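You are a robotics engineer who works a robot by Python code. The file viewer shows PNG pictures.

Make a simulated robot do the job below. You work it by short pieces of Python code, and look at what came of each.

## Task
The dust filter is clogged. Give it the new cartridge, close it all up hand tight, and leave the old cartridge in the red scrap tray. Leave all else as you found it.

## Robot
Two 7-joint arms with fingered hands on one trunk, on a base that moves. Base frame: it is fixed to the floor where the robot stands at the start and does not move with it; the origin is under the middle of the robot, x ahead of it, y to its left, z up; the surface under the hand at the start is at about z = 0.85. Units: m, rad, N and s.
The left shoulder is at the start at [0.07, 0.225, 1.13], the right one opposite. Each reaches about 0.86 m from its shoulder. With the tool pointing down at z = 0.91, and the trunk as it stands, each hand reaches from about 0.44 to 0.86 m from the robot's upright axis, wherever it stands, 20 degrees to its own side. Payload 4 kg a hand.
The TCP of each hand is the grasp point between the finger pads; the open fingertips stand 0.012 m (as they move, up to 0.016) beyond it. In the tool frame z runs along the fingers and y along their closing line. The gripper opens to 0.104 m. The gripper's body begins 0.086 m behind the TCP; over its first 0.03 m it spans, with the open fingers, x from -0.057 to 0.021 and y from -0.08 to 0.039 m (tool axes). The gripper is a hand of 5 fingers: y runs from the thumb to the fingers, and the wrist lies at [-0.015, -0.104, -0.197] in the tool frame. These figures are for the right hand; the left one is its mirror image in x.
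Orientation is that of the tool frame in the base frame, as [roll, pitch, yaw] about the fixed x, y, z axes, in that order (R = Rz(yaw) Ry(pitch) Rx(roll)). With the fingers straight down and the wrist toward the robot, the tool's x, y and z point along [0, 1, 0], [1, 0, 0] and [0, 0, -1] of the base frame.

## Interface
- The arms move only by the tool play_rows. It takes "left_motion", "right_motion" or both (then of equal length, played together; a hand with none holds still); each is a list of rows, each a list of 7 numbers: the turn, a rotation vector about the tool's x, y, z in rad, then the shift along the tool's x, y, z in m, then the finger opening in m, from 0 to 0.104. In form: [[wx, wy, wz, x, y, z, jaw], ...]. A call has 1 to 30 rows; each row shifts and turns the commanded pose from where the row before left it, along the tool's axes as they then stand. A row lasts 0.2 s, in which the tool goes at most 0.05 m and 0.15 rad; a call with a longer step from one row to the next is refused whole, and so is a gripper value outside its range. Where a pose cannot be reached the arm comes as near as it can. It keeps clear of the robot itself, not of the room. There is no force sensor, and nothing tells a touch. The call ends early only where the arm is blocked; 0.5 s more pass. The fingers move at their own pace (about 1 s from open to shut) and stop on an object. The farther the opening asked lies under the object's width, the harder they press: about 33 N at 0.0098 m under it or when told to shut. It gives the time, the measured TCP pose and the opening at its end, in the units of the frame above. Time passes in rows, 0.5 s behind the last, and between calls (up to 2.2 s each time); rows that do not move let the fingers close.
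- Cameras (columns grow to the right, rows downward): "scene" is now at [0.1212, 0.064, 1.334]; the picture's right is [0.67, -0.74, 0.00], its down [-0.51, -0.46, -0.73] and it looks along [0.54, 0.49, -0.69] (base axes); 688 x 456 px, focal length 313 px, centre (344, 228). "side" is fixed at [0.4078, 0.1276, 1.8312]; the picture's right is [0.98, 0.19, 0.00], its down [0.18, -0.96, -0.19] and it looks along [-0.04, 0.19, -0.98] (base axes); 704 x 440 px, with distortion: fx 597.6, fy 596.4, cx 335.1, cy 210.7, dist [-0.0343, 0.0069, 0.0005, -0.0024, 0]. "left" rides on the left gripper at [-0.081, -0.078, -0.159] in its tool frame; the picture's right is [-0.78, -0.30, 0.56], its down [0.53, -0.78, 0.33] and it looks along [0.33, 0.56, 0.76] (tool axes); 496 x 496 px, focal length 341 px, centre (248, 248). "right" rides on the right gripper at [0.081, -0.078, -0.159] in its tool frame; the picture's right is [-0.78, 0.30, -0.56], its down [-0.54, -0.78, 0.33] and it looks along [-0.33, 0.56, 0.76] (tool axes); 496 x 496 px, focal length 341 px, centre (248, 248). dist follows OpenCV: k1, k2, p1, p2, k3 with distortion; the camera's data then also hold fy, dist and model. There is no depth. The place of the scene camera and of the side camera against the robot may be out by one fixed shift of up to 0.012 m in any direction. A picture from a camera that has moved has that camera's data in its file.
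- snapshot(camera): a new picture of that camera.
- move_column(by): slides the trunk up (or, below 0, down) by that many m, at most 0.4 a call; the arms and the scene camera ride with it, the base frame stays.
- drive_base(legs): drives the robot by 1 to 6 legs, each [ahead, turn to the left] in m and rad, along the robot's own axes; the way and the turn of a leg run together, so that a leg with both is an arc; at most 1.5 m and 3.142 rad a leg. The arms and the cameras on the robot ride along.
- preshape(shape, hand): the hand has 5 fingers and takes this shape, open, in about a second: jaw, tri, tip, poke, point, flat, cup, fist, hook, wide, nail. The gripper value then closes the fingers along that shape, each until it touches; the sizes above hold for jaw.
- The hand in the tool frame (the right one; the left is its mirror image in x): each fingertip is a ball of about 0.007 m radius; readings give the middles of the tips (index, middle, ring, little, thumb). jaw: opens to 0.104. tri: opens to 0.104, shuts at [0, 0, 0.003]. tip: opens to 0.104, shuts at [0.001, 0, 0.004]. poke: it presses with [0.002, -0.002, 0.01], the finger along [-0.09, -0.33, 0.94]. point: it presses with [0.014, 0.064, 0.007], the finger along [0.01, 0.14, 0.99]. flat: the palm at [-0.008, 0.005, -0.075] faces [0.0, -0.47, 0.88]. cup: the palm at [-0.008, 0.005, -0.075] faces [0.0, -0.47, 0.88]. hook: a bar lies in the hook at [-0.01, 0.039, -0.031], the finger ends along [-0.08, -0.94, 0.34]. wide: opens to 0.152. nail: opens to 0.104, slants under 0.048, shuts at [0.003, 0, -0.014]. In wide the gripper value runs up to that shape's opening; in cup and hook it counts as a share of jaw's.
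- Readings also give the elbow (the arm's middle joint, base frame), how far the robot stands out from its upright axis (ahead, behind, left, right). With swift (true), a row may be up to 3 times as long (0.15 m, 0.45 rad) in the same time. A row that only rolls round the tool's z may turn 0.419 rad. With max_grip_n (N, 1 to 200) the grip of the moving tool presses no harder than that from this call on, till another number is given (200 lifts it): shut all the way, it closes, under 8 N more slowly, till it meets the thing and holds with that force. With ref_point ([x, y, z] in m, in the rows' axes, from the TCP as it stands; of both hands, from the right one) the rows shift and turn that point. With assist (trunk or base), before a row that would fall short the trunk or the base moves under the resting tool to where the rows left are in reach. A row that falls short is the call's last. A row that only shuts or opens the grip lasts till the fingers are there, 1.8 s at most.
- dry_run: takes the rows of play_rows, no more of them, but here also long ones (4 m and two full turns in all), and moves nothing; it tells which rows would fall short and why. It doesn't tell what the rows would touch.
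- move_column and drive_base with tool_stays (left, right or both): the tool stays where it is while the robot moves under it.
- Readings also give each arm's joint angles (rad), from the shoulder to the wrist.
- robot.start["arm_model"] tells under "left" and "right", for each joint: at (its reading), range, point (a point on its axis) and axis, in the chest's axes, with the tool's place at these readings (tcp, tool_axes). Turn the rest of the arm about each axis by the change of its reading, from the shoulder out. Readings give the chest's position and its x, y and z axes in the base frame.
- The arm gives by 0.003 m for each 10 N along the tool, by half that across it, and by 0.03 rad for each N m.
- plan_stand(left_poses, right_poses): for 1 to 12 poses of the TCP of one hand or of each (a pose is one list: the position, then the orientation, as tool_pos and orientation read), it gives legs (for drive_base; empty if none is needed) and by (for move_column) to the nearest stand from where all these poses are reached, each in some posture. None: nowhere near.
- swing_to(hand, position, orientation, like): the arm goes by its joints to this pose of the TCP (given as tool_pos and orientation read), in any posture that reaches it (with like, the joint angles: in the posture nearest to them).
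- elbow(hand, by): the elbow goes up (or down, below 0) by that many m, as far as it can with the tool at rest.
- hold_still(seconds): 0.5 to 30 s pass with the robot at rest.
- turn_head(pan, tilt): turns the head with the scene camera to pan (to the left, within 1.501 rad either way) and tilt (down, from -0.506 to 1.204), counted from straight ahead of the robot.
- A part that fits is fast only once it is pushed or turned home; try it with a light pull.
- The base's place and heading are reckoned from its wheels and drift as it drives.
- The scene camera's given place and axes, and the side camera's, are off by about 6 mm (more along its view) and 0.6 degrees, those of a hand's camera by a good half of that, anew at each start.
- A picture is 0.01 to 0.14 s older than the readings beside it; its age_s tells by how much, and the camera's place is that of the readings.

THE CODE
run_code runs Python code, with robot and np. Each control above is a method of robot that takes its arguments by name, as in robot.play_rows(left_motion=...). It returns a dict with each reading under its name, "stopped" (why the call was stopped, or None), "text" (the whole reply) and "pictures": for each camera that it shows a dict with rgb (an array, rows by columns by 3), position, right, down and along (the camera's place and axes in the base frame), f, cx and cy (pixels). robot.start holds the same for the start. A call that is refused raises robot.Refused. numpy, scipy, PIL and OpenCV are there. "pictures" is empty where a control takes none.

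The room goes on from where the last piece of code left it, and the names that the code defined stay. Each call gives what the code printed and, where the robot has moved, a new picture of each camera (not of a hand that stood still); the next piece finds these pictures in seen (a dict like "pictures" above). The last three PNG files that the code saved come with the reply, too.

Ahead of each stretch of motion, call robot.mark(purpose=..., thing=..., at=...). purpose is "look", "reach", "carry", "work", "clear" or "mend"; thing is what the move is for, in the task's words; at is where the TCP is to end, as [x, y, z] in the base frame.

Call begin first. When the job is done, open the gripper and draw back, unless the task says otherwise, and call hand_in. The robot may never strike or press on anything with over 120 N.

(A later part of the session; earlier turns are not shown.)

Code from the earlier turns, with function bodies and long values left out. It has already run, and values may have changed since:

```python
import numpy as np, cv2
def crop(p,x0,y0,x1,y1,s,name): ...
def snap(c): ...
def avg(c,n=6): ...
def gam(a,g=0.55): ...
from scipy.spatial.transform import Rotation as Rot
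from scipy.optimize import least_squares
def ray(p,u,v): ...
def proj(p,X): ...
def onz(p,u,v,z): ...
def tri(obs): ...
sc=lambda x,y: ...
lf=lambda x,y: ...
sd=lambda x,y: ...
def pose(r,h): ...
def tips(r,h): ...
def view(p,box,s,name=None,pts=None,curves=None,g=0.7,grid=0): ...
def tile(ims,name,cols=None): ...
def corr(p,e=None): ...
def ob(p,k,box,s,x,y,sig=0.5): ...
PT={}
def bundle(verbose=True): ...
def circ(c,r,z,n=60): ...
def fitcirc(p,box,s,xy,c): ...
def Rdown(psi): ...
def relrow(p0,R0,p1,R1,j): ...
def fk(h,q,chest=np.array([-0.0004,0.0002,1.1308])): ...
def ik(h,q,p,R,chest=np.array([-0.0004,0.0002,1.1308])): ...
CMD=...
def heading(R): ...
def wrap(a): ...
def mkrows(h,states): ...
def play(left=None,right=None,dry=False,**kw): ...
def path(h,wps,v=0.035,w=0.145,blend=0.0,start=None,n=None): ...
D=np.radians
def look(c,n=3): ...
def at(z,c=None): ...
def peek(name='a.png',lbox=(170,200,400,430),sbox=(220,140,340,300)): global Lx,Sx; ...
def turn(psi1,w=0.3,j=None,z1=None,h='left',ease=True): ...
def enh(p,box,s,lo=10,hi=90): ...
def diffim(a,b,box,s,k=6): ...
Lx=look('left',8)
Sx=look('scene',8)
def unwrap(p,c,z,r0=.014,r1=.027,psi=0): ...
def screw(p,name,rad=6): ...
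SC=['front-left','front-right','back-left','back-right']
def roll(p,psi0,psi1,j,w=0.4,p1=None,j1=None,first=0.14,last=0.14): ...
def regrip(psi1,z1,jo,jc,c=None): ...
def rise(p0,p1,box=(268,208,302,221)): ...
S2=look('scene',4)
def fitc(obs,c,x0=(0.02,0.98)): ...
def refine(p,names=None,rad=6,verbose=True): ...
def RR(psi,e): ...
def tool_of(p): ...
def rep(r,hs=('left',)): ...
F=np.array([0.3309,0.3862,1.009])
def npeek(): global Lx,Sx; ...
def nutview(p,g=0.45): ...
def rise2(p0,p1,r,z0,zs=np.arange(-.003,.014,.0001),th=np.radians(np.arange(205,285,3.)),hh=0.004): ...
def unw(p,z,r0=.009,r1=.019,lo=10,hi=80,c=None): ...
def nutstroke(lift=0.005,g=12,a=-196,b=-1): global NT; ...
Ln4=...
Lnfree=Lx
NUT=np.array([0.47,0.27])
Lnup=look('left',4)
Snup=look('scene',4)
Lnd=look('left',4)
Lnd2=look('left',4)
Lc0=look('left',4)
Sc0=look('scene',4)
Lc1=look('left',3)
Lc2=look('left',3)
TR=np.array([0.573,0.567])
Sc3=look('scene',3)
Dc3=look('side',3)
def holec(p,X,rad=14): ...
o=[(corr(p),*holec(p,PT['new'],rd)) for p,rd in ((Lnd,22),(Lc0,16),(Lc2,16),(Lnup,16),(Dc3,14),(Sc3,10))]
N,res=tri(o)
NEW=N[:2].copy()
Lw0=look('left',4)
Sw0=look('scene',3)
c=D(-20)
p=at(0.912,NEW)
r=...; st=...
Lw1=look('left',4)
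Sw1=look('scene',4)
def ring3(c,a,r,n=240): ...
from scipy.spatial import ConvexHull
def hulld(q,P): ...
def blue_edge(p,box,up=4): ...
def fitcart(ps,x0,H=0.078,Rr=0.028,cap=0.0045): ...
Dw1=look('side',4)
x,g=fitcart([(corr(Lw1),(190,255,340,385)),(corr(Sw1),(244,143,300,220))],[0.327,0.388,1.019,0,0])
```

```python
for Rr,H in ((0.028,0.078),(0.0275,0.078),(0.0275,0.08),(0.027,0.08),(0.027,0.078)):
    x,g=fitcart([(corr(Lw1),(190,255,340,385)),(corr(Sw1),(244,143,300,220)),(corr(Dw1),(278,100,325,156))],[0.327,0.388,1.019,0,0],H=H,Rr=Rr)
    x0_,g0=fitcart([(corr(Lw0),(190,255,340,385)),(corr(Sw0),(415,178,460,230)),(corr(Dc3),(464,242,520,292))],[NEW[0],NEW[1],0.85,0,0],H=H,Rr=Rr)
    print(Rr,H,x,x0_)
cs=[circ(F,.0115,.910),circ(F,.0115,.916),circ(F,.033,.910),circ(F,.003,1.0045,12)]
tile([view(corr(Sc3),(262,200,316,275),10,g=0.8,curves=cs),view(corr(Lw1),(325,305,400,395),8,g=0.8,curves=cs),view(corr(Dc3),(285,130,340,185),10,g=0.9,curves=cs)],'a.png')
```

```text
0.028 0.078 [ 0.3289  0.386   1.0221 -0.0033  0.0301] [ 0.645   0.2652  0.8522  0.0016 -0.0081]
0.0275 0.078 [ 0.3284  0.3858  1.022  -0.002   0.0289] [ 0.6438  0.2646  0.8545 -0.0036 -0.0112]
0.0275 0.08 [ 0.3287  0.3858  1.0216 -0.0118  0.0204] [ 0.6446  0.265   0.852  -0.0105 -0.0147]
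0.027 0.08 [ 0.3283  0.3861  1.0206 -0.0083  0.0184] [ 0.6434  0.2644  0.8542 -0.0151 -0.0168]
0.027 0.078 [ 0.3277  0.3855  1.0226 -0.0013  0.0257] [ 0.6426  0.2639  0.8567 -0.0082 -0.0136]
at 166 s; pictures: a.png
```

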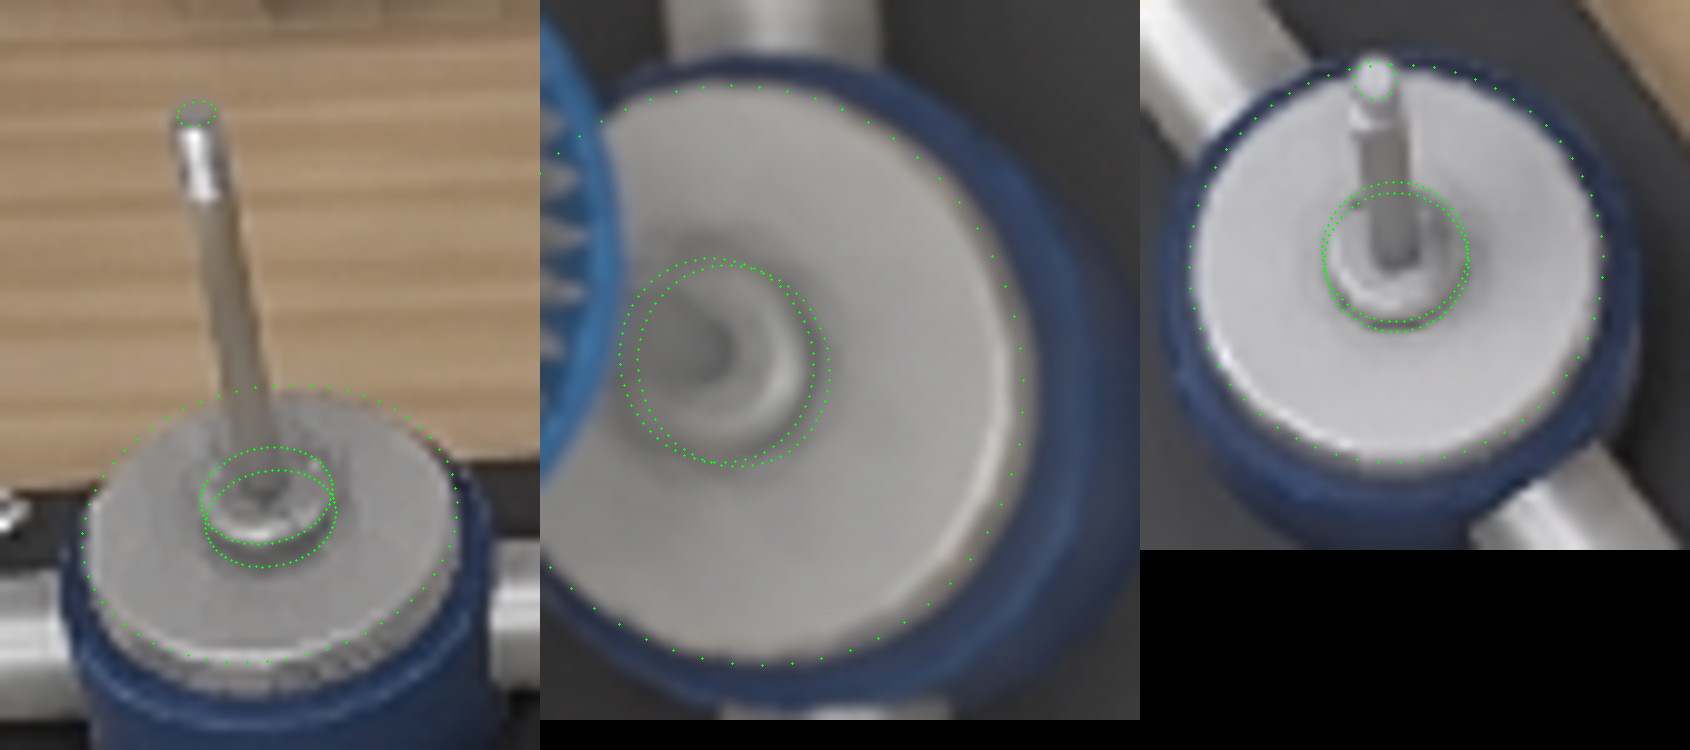

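```python
def Rof(s): return (s[3] if len(s)>3 and s[3] is not None else np.eye(3))@Rdown(s[1])
def mkrows(h,states):
    c=dict(CMD[h]); rows=[]
    for s in states:
        R=c.get('R',Rdown(c['psi'])); R1=Rof(s); d=R.T@(np.array(s[0])-c['p']); d[np.abs(d)<1e-9]=0
        w=Rot.from_matrix(R.T@R1).as_rotvec(); w[np.abs(w)<1e-9]=0
        rows.append([float(x) for x in w]+[float(x) for x in d]+[float(s[2])]); c=dict(p=np.array(s[0],float),psi=s[1],j=s[2],R=R1)
    return rows,c
def TL_(v): return Rot.from_rotvec(v).as_matrix()
c=D(-20); Tc=TL_([0.03,0,0]); Pc=F[:2]+[0.0023,-0.0017]
st=[(at(1.075,(Pc+F[:2])/2),c,0.,TL_([0.015,0,0])),(at(1.066,Pc),c,0.,Tc)]+[(at(z,Pc),c,0.,Tc) for z in (1.052,1.036,1.02,1.004,0.992,0.985,0.981)]
r=play(left=st)
Lw2=look('left',4); Sw2=look('scene',4); Dw2=look('side',4)
def ff():
    pass
x,g=fitcart([(corr(Lw2),(190,255,336,385)),(corr(Sw2),(258,195,305,261))],[F[0],F[1],0.922,0,0]); print(x, tool_of(Lw2)[0])
tile([view(Lc1,(245,265,385,400),5,g=0.7,grid=20),view(Lw2,(245,265,385,400),5,g=0.7,grid=20)],'a.png')
tile([view(corr(S2),(255,195,320,290),8,g=0.7),view(corr(Sw2),(255,195,320,290),8,g=0.7,curves=[k[::8] for k in g]),view(corr(Dw2),(280,110,345,195),8,g=0.7)],'b.png')
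```

```text
t=168.1 left pos [0.332  0.3829 0.9827] err_mm [-1.2 -1.6  1.7] psi -20 roterr [-0.003 -0.001 -0.005] w 0.0425 stopped None
   tips [[-0.0088, 0.0249, 0.0044], [0.0094, 0.0272, 0.0029], [0.0015, -0.0348, 0.0036]] q [2.449, 2.032, -1.986, 2.402, 1.536, -1.464, 0.084]
[ 0.3298  0.3864  0.9221 -0.0018 -0.0147] [0.3321 0.3826 0.9811]
at 168 s; pictures: scene, left, side, a.png, b.png
```

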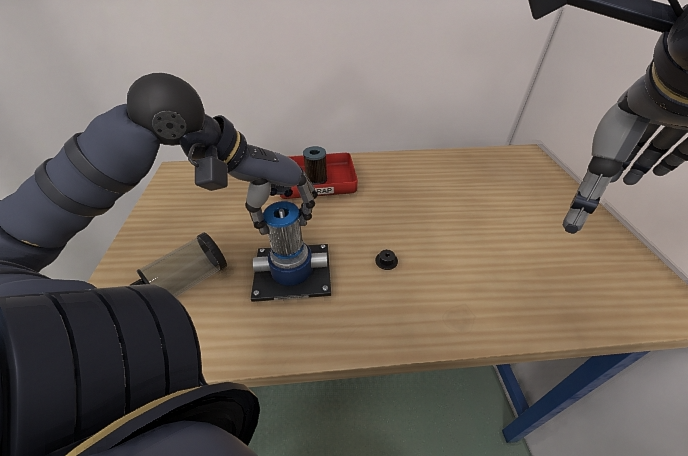

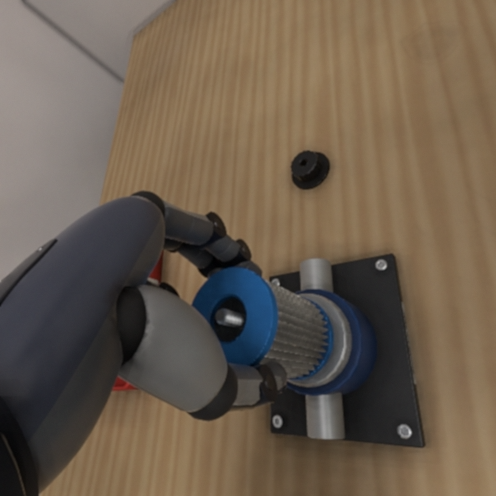

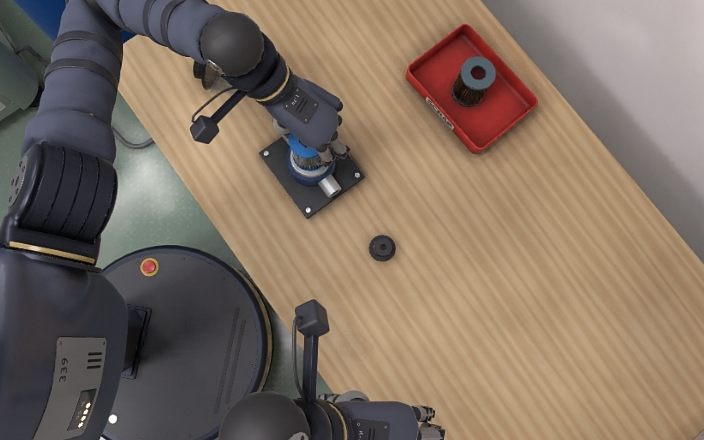

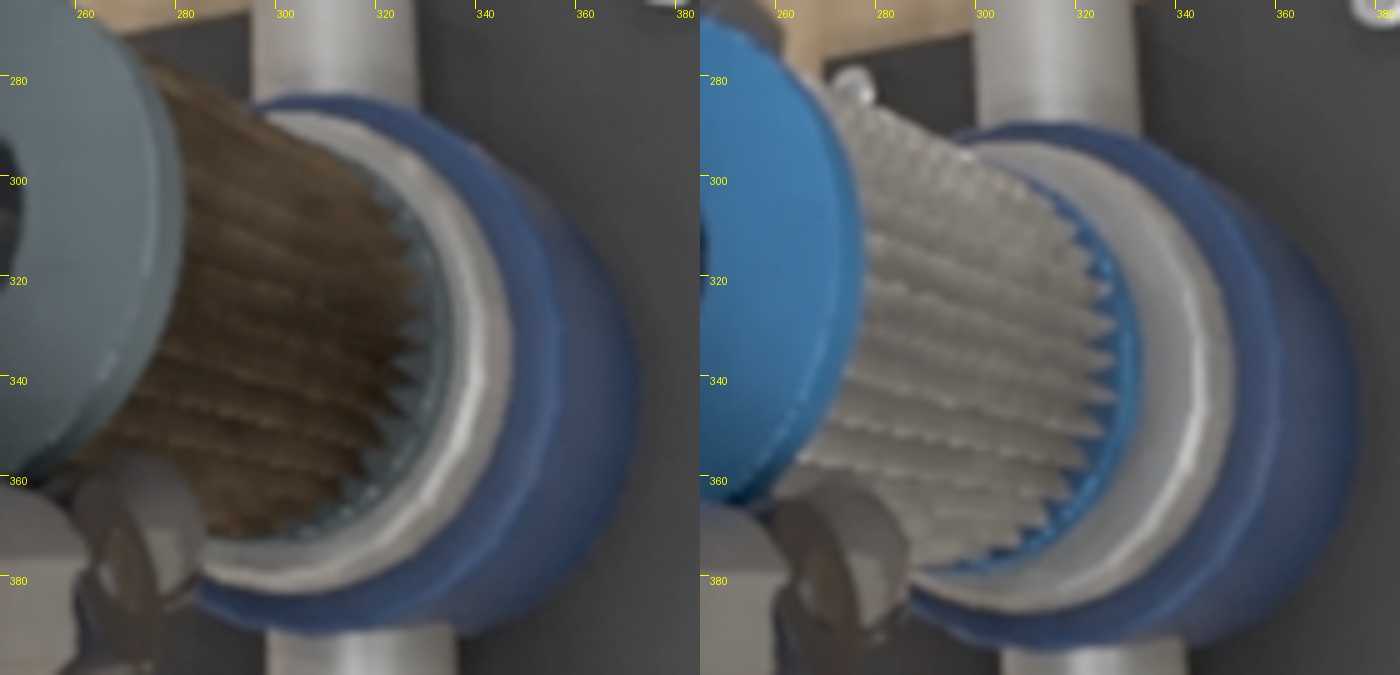

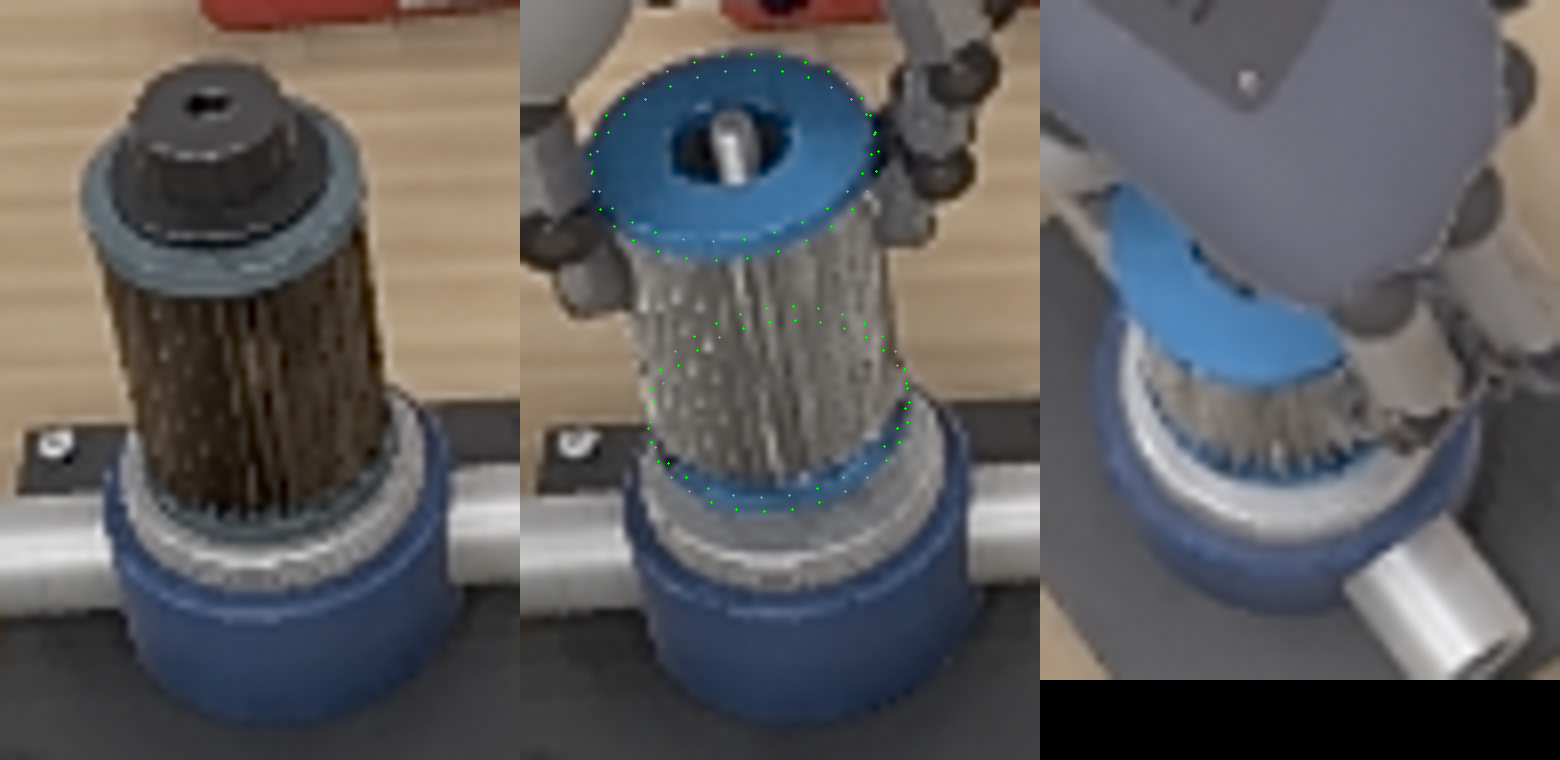

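```python
Pc=Pc+[0.001,0.0002]; Tc=TL_([0.025,0,0])
r=play(left=[(at(z,Pc),c,0.,Tc) for z in (0.978,0.975,0.972,0.9695,0.9675)])
Lw3=look('left',4); Sw3=look('scene',4)
x,g=fitcart([(corr(Lw3),(190,255,336,385)),(corr(Sw3),(258,200,305,264))],[F[0],F[1],0.911,0,0]); print(x, tool_of(Lw3)[0])
tile([view(Lc1,(185,245,385,400),4,g=0.7,grid=20),view(Lw3,(185,245,385,400),4,g=0.7,grid=20)],'a.png')
tile([view(corr(Sc0),(255,195,320,290),8,g=0.7),view(corr(Sw3),(255,195,320,290),8,g=0.7)],'b.png')
```

```text
t=169.7 left pos [0.3348 0.3832 0.9707] err_mm [ 0.6 -1.5  3.2] psi -20 roterr [ 0.003 -0.003 -0.006] w 0.0429 stopped None
   tips [[-0.0088, 0.0249, 0.0044], [0.0094, 0.0272, 0.0029], [-0.0006, -0.0351, 0.0033]] q [2.45, 2.056, -2.033, 2.403, 1.496, -1.442, 0.065]
[ 0.3316  0.3859  0.9123  0.0032 -0.0019] [0.3341 0.3828 0.971 ]
at 170 s; pictures: scene, left, side, a.png, b.png
```

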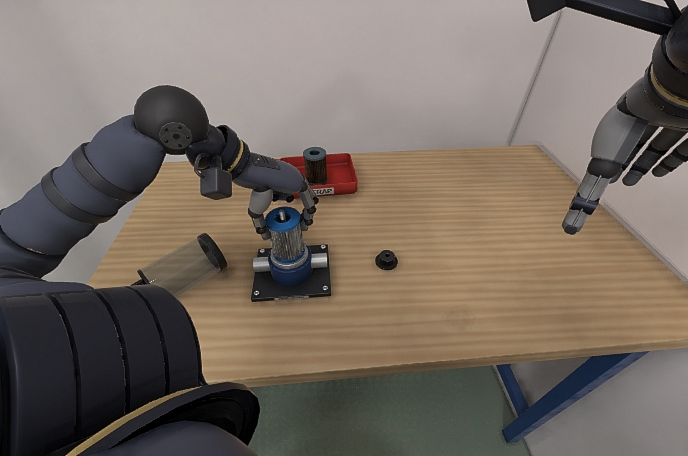

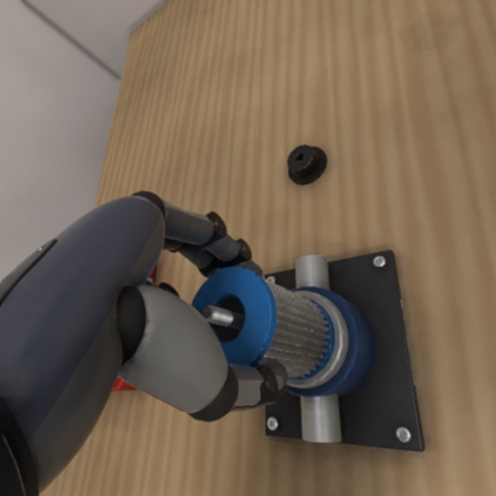

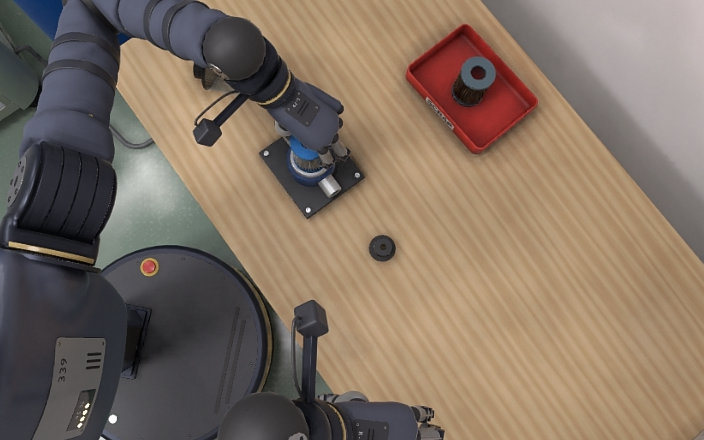

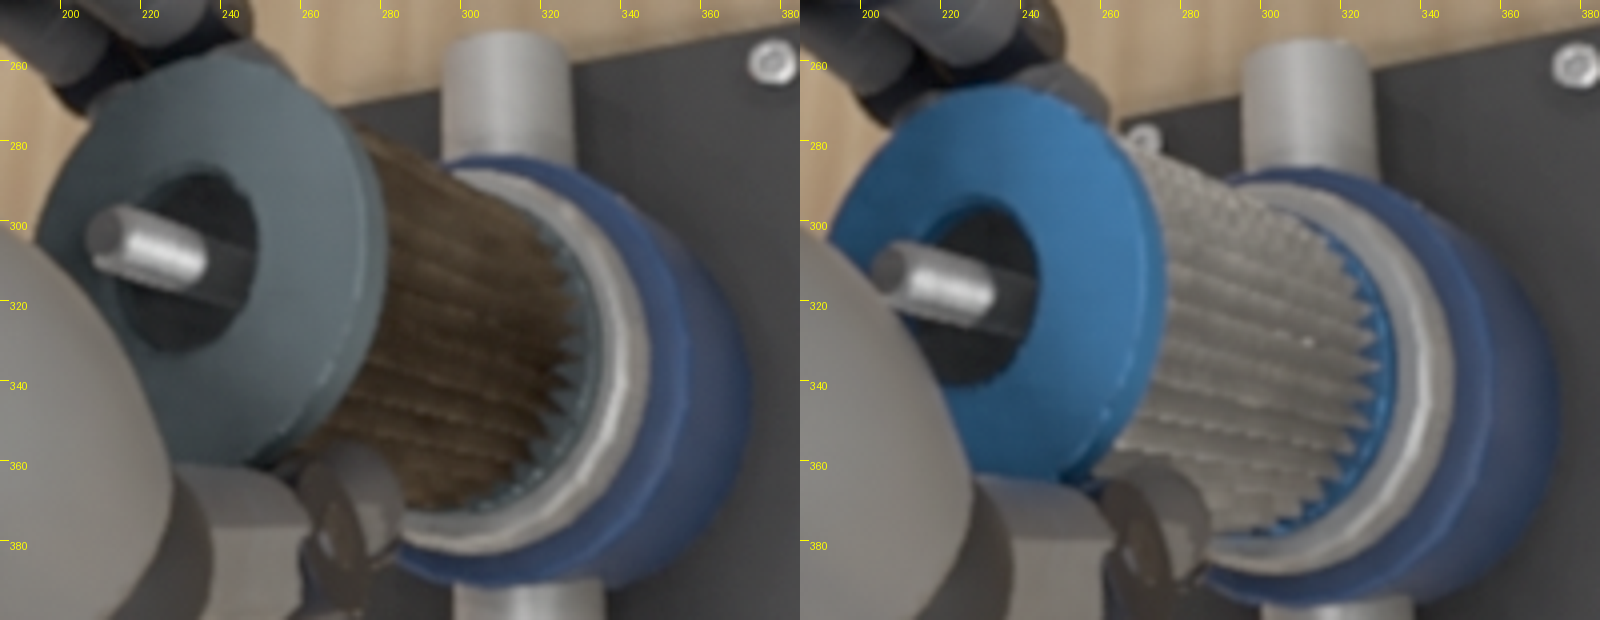

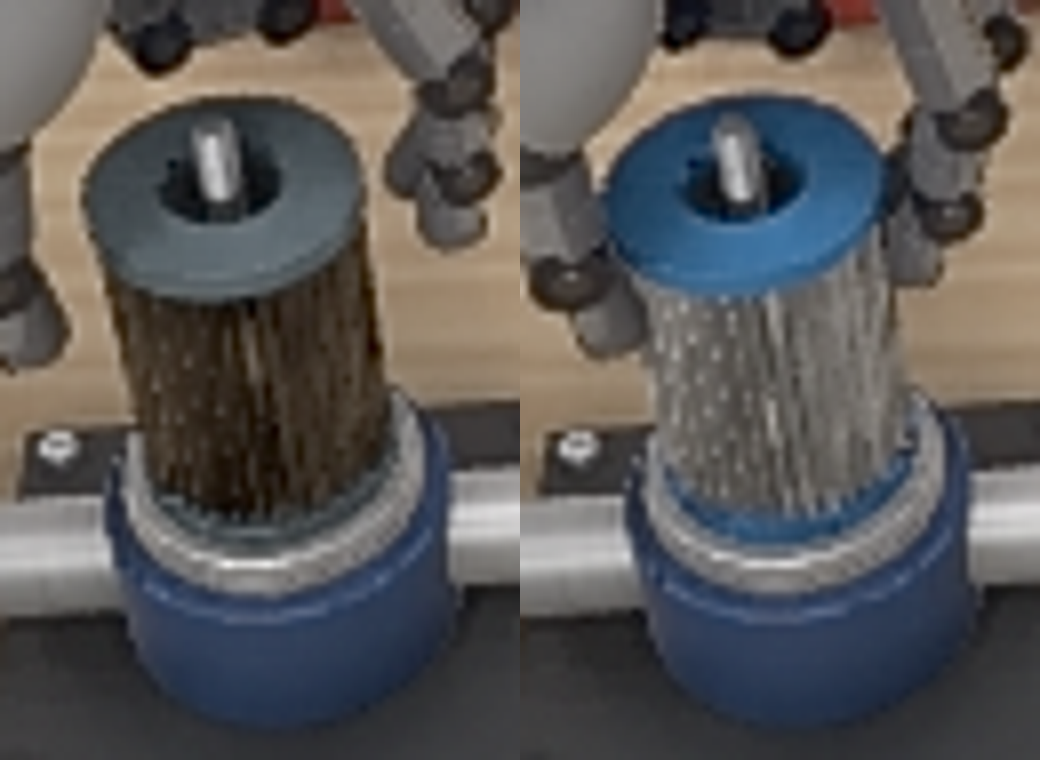

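```python
r=play(left=[(at(0.9695,Pc),c,0.06,Tc),(at(0.9695,Pc),c,0.076,Tc)])
Sw4=look('scene',4); Lw4=look('left',4)
robot.mark(purpose='reach',thing='cartridge nut',at=[NUT[0],NUT[1],0.867])
st=path('left',[(at(1.04),c,0.078),([0.42,0.312,1.04],c,0.06),(at(0.97,NUT),c,0.05),(at(0.88,NUT),c,0.048)],v=0.03,blend=1.6)
st+=[(at(0.872,NUT),c,0.047),(at(0.8672,NUT),c,0.045)]
for s in st[:8]: print(s[0])
r=play(left=st)
Lp0=look('left',4); Sp0=look('scene',4)
tile([view(Lnd2,(205,255,325,385),5,g=0.55,grid=20),view(Lp0,(205,255,325,385),5,g=0.55,grid=20)],'a.png')
tile([view(corr(Sc0),(255,195,320,290),8,g=0.7),view(corr(Sw4),(255,195,320,290),8,g=0.7),view(corr(Sp0),(255,195,320,290),8,g=0.7)],'b.png')
```

```text
t=171.3 left pos [0.3351 0.3838 0.9698] err_mm [ 0.9 -0.9  0.3] psi -20 roterr [ 0.003 -0.003 -0.004] w 0.0772 stopped None
   tips [[-0.0088, 0.0446, 0.0041], [0.0085, 0.0451, 0.0048], [-0.0007, -0.0469, 0.0033]] q [2.45, 2.058, -2.035, 2.405, 1.494, -1.442, 0.066]
[0.3338 0.3849 0.978 ]
[0.3327 0.3854 1.0015]
[0.3331 0.3846 1.0273]
[0.3448 0.3746 1.0394]
[0.3659 0.3571 1.04  ]
[0.3874 0.3392 1.04  ]
[0.4086 0.3215 1.0392]
[0.4268 0.3063 1.0291]
t=175.2 left pos [0.4694 0.2691 0.8681] err_mm [-0.6 -0.9  0.9] psi -20 roterr [-0.001 -0.    -0.003] w 0.0438 stopped None
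   tips [[-0.0084, 0.0286, 0.0043], [0.0091, 0.0286, 0.0039], [-0.0002, -0.0276, 0.0028]] q [1.833, 1.292, -2.11, 2.19, 1.002, -0.777, 0.785]
at 175 s; pictures: scene, left, side, a.png, b.png
```

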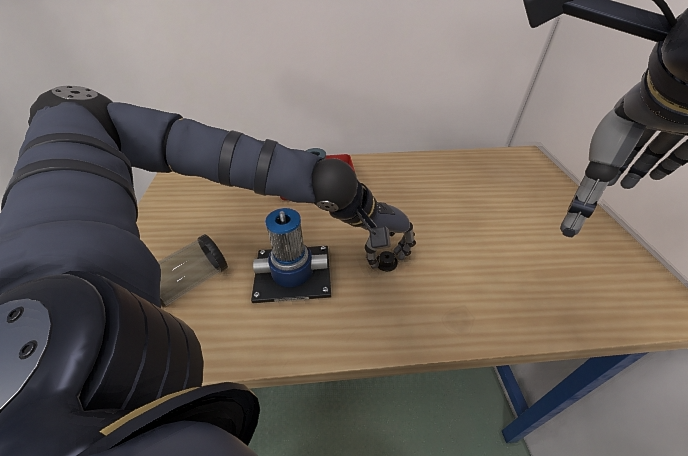

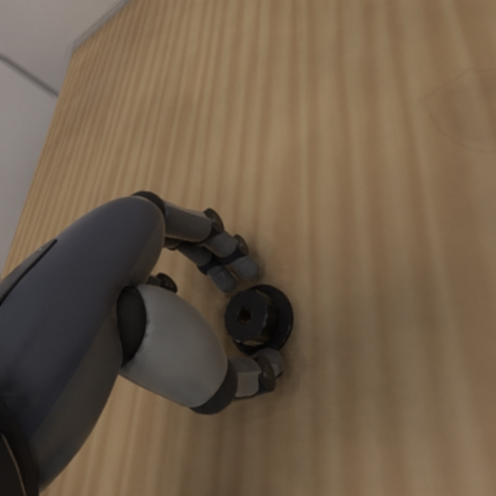

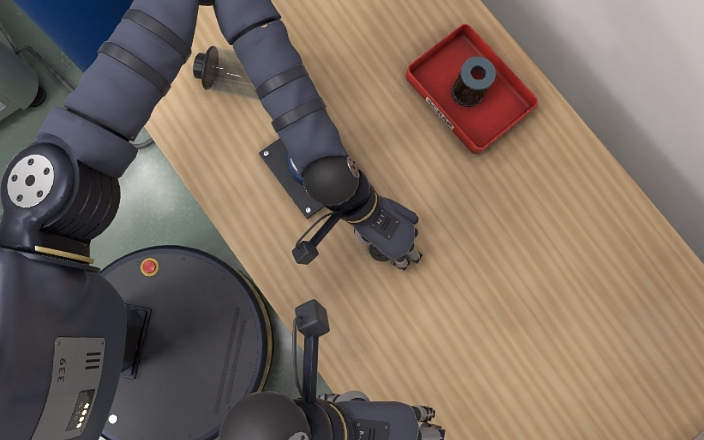

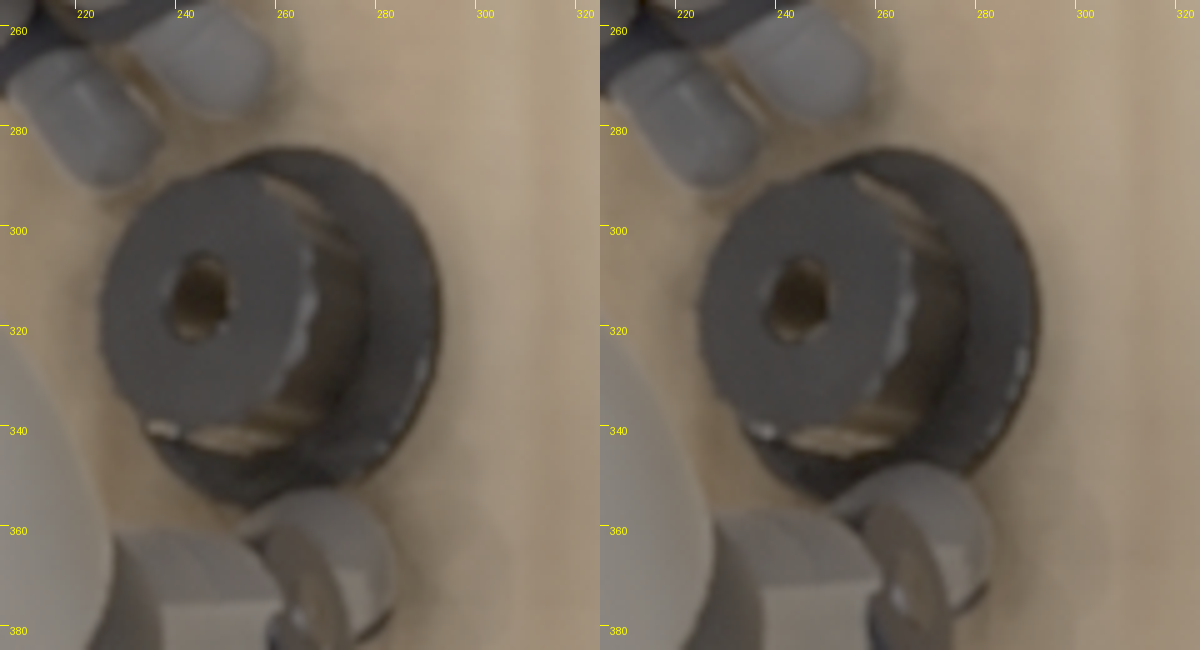

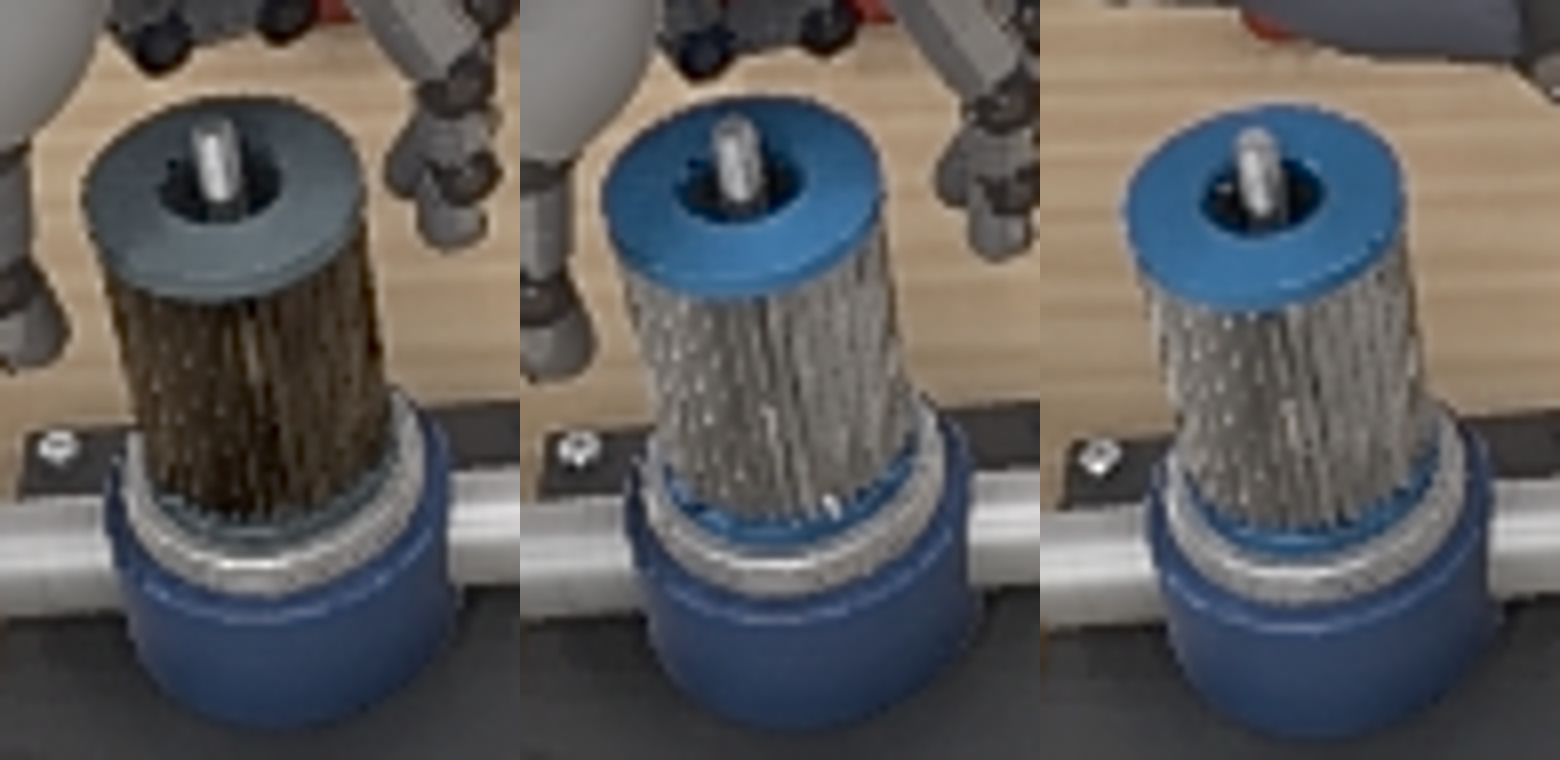

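```python
p=at(0.8672,NUT)
r=play(left=[(p,c,0.),(p,c,0.),(p,c,0.)],max_grip_n=12)
if 0.012<r['left_gripper_width']<0.032:
    robot.mark(purpose='carry',thing='cartridge nut',at=list(at(1.009)))
    st=[(at(0.872,NUT),c,0.)]
    st+=path('left',[(at(0.96,NUT),c,0.),([0.44,0.295,1.045],D(-15),0.),(at(1.045),D(-1),0.),(at(1.028),D(-1),0.)],v=0.026,blend=2,start=st[-1])
    r=play(left=st)
Lp1=look('left',5); Sp1=look('scene',5); Dp1=look('side',3)
tile([view(Lnup,(215,270,335,385),6,g=0.5,grid=20),view(Lp1,(215,270,335,385),6,g=0.5,grid=20)],'a.png')
tile([view(corr(Snup),(250,170,315,240),11,g=0.6,pts=[at(1.049),at(1.0045)]),view(corr(Sp1),(250,170,315,240),11,g=0.6,pts=[at(1.032),at(1.0045)])],'b.png')
print(tool_of(Lnup)[0],tool_of(Lp1)[0],tool_of(Lnfree)[0])
```

```text
t=176.9 left pos [0.4694 0.2691 0.8684] err_mm [-0.6 -0.9  1.2] psi -20 roterr [-0.001 -0.    -0.003] w 0.0206 stopped None
   tips [[-0.0087, 0.0159, 0.0041], [0.0093, 0.0168, 0.0043], [-0.0009, -0.0197, 0.0024]] q [1.834, 1.293, -2.11, 2.19, 1.004, -0.778, 0.785]
t=180.7 left pos [0.3298 0.3857 1.0282] err_mm [-1.1 -0.5  0.2] psi -1 roterr [-0.    -0.003 -0.   ] w 0.0195 stopped None
   tips [[-0.0087, 0.0159, 0.0041], [0.0093, 0.0168, 0.0043], [-0.0004, -0.0183, 0.0027]] q [2.367, 1.925, -1.775, 2.456, 1.497, -1.566, 0.522]
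[0.3315 0.385  1.044 ] [0.3318 0.3842 1.0276] [0.3307 0.3842 1.0138]
at 181 s; pictures: scene, left, side, a.png, b.png
```

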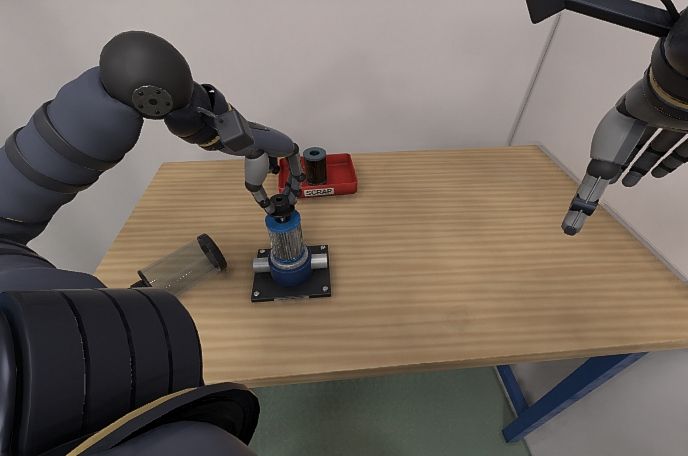

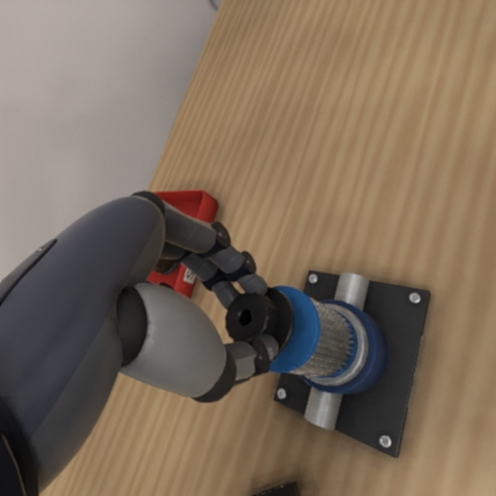

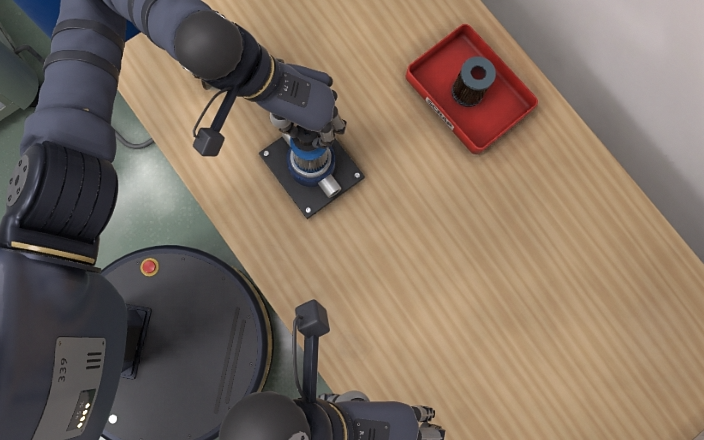

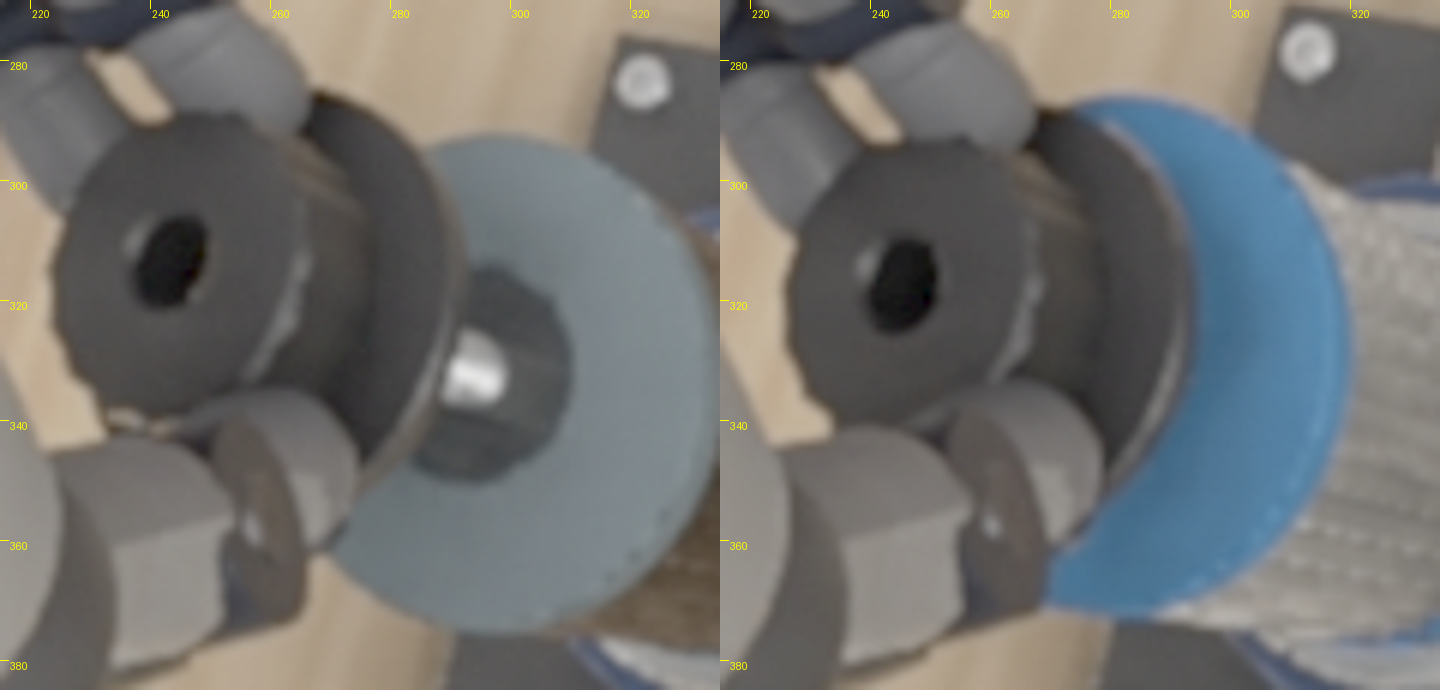

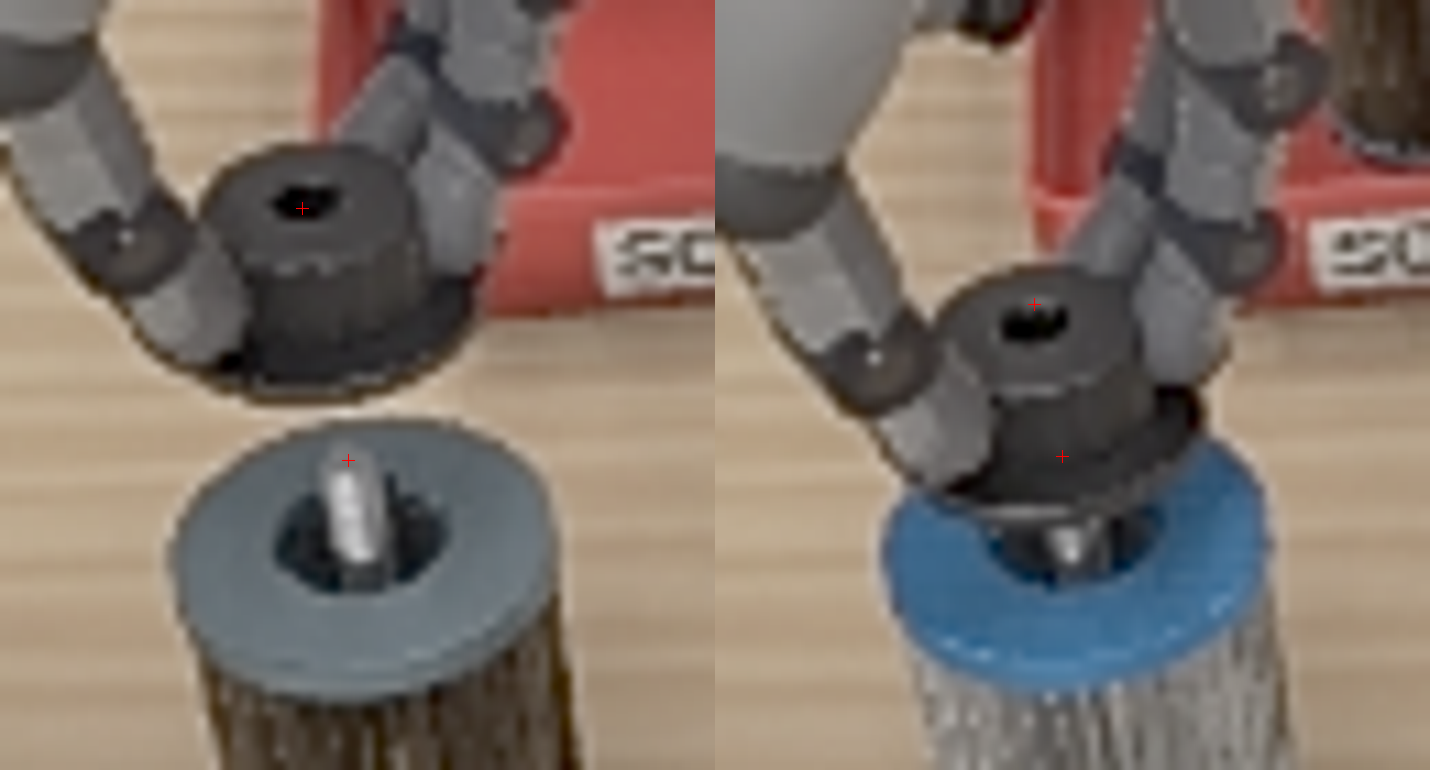

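```python
def refine2(p,names,rad=6,sp=0.002,sr=0.004,verbose=True):
    q0=corr(p); obs=[(n,np.array(screw(p,n,rad))) for n in names]
    t0=tool_of(p)[0] if p['name']=='left' else q0['position']
    def mk(x):
        R=Rot.from_rotvec(x[3:]).as_matrix(); q=dict(q0); q['position']=t0+x[:3]+R@(q0['position']-t0)
        for k in ('right','down','along'): q[k]=R@q0[k]
        return q
    def f(x):
        q=mk(x); return np.r_[np.concatenate([(proj(q,PT[n])[0]-uv)/0.2 for n,uv in obs]),x[:3]/sp,x[3:]/sr]
    s=least_squares(f,np.zeros(6),x_scale=1e-3)
    if verbose: print(p['name'],'shift',(s.x[:3]*1e3).round(1),s.x[3:].round(4),'->',t0+s.x[:3],'cost',round(2*s.cost,1))
    return mk(s.x)
for p_ in (Lnfree,Lnup,Lp1): refine2(p_,SC,7)
qL=refine2(Lp1,SC,7); qS=refine2(Sp1,SC,4,0.001,0.002); qD=refine2(Dp1,['front-left','front-right','back-right'],4,0.0005,0.001)
oL=(qL,215+(902-720)/6,270+285/6); oS=(qS,250+(1034-715)/11,170+323/11)
print(tri([oL,oS]))
for z in (1.028,1.03,1.032,1.034): print(z,onz(*oL,z),onz(*oS,z))
qLu=refine2(Lnup,SC,7); qSu=refine2(Snup,SC,4,0.001,0.002)
oL=(qLu,215+170/6,270+262/6); oS=(qSu,250+304/11,170+203/11); print(tri([oL,oS]))
for z in (1.047,1.049,1.051): print(z,onz(*oL,z),onz(*oS,z))
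view(qD,(275,105,345,175),12,'a.png',g=0.5,curves=[circ(F,.0225,1.012),circ(F,.028,.988)])
```

```text
left shift [ 0.7  1.2 -0.4] [0.0017 0.0027 0.0007] -> [0.3314 0.3854 1.0134] cost 13.1
left shift [-0.2  1.8  1.1] [0.0013 0.0022 0.0016] -> [0.3313 0.3868 1.0451] cost 7.4
left shift [-1.2  0.6 -0.3] [0.001  0.0031 0.0004] -> [0.3305 0.3848 1.0274] cost 9.3
left shift [-1.2  0.6 -0.3] [0.001  0.0031 0.0004] -> [0.3305 0.3848 1.0274] cost 9.3
scene shift [ 0.9  0.7 -0.5] [-0.0017  0.0022 -0.0005] -> [0.1196 0.0649 1.3246] cost 46.0
side shift [0. 0. 0.] [ 0.0001 -0.0001  0.0002] -> [0.4091 0.1308 1.8298] cost 2.8
(array([0.3319, 0.3876, 1.0263]), [array([0.1, 0.5]), array([ 0.2, -0.1])])
1.028 [0.3313 0.3866 1.028 ] [0.3304 0.3858 1.028 ]
1.03 [0.3303 0.3856 1.03  ] [0.329  0.3836 1.03  ]
1.032 [0.3293 0.3845 1.032 ] [0.3276 0.3814 1.032 ]
1.034 [0.3283 0.3835 1.034 ] [0.3261 0.3793 1.034 ]
left shift [-0.2  1.8  1.1] [0.0013 0.0022 0.0016] -> [0.3313 0.3868 1.0451] cost 7.4
scene shift [ 0.7  0.6 -0.5] [-0.0011  0.0021 -0.0006] -> [0.1192 0.0647 1.3255] cost 33.4
(array([0.3339, 0.3888, 1.0462]), [array([0.2, 1. ]), array([ 0.3, -0.2])])
1.047 [0.3341 0.3883 1.047 ] [0.3327 0.388  1.047 ]
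1.049 [0.3331 0.3873 1.049 ] [0.3312 0.3856 1.049 ]
1.051 [0.332  0.3862 1.051 ] [0.3296 0.3833 1.051 ]
at 181 s; pictures: a.png
```

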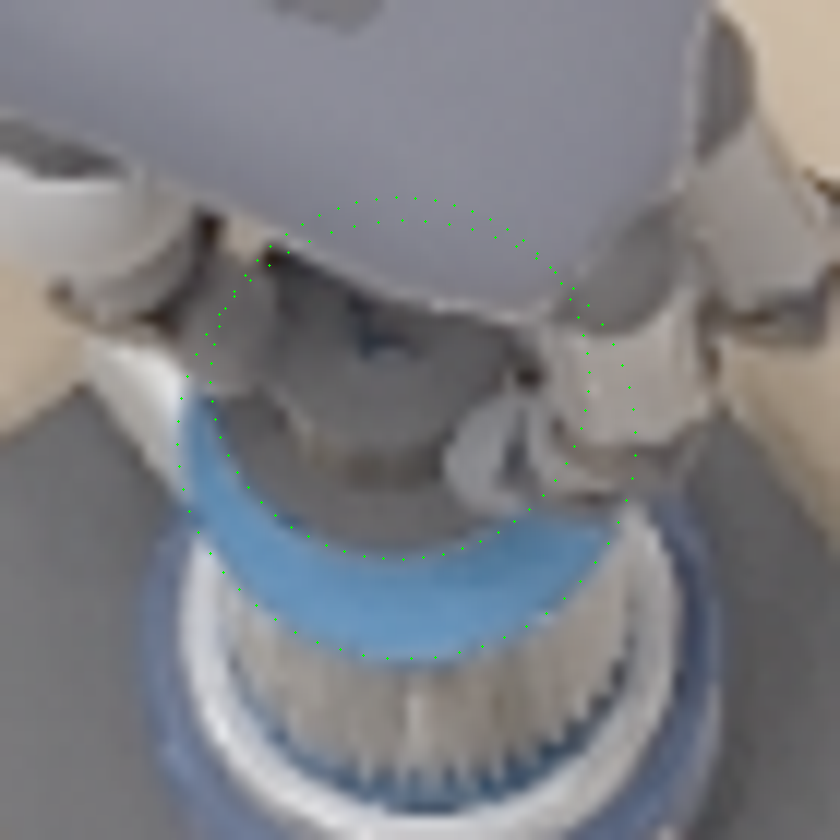

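```python
Pn=F[:2]+[0.0006,0.0005]
r=play(left=[(at(z,Pn),D(-1),0.) for z in (1.025,1.022,1.019,1.016,1.013,1.0105,1.0085)])
npeek(); zs=np.arange(-0.002,0.02,.0001); print(rise2(S2,Sx,0.001,1.009,zs),rise2(S2,Sx,0.0225,0.992,zs))
tile([view(Ln4,(215,270,320,375),7,g=0.45),view(Lx,(215,270,320,375),7,g=0.45)],'b.png')
```

```text
t=182.4 left pos [0.3319 0.3851 1.0115] err_mm [ 0.4 -1.6  3. ] psi -1 roterr [ 0.002 -0.005 -0.   ] w 0.0209 stopped None
   tips [[-0.0087, 0.0146, 0.0034], [0.0093, 0.0168, 0.0043], [-0.0002, -0.021, 0.0029]] q [2.33, 1.957, -1.806, 2.473, 1.449, -1.517, 0.508]
(4.3, 0.92) (4.3, 0.92)
at 182 s; pictures: scene, left, side, a.png, b.png
```

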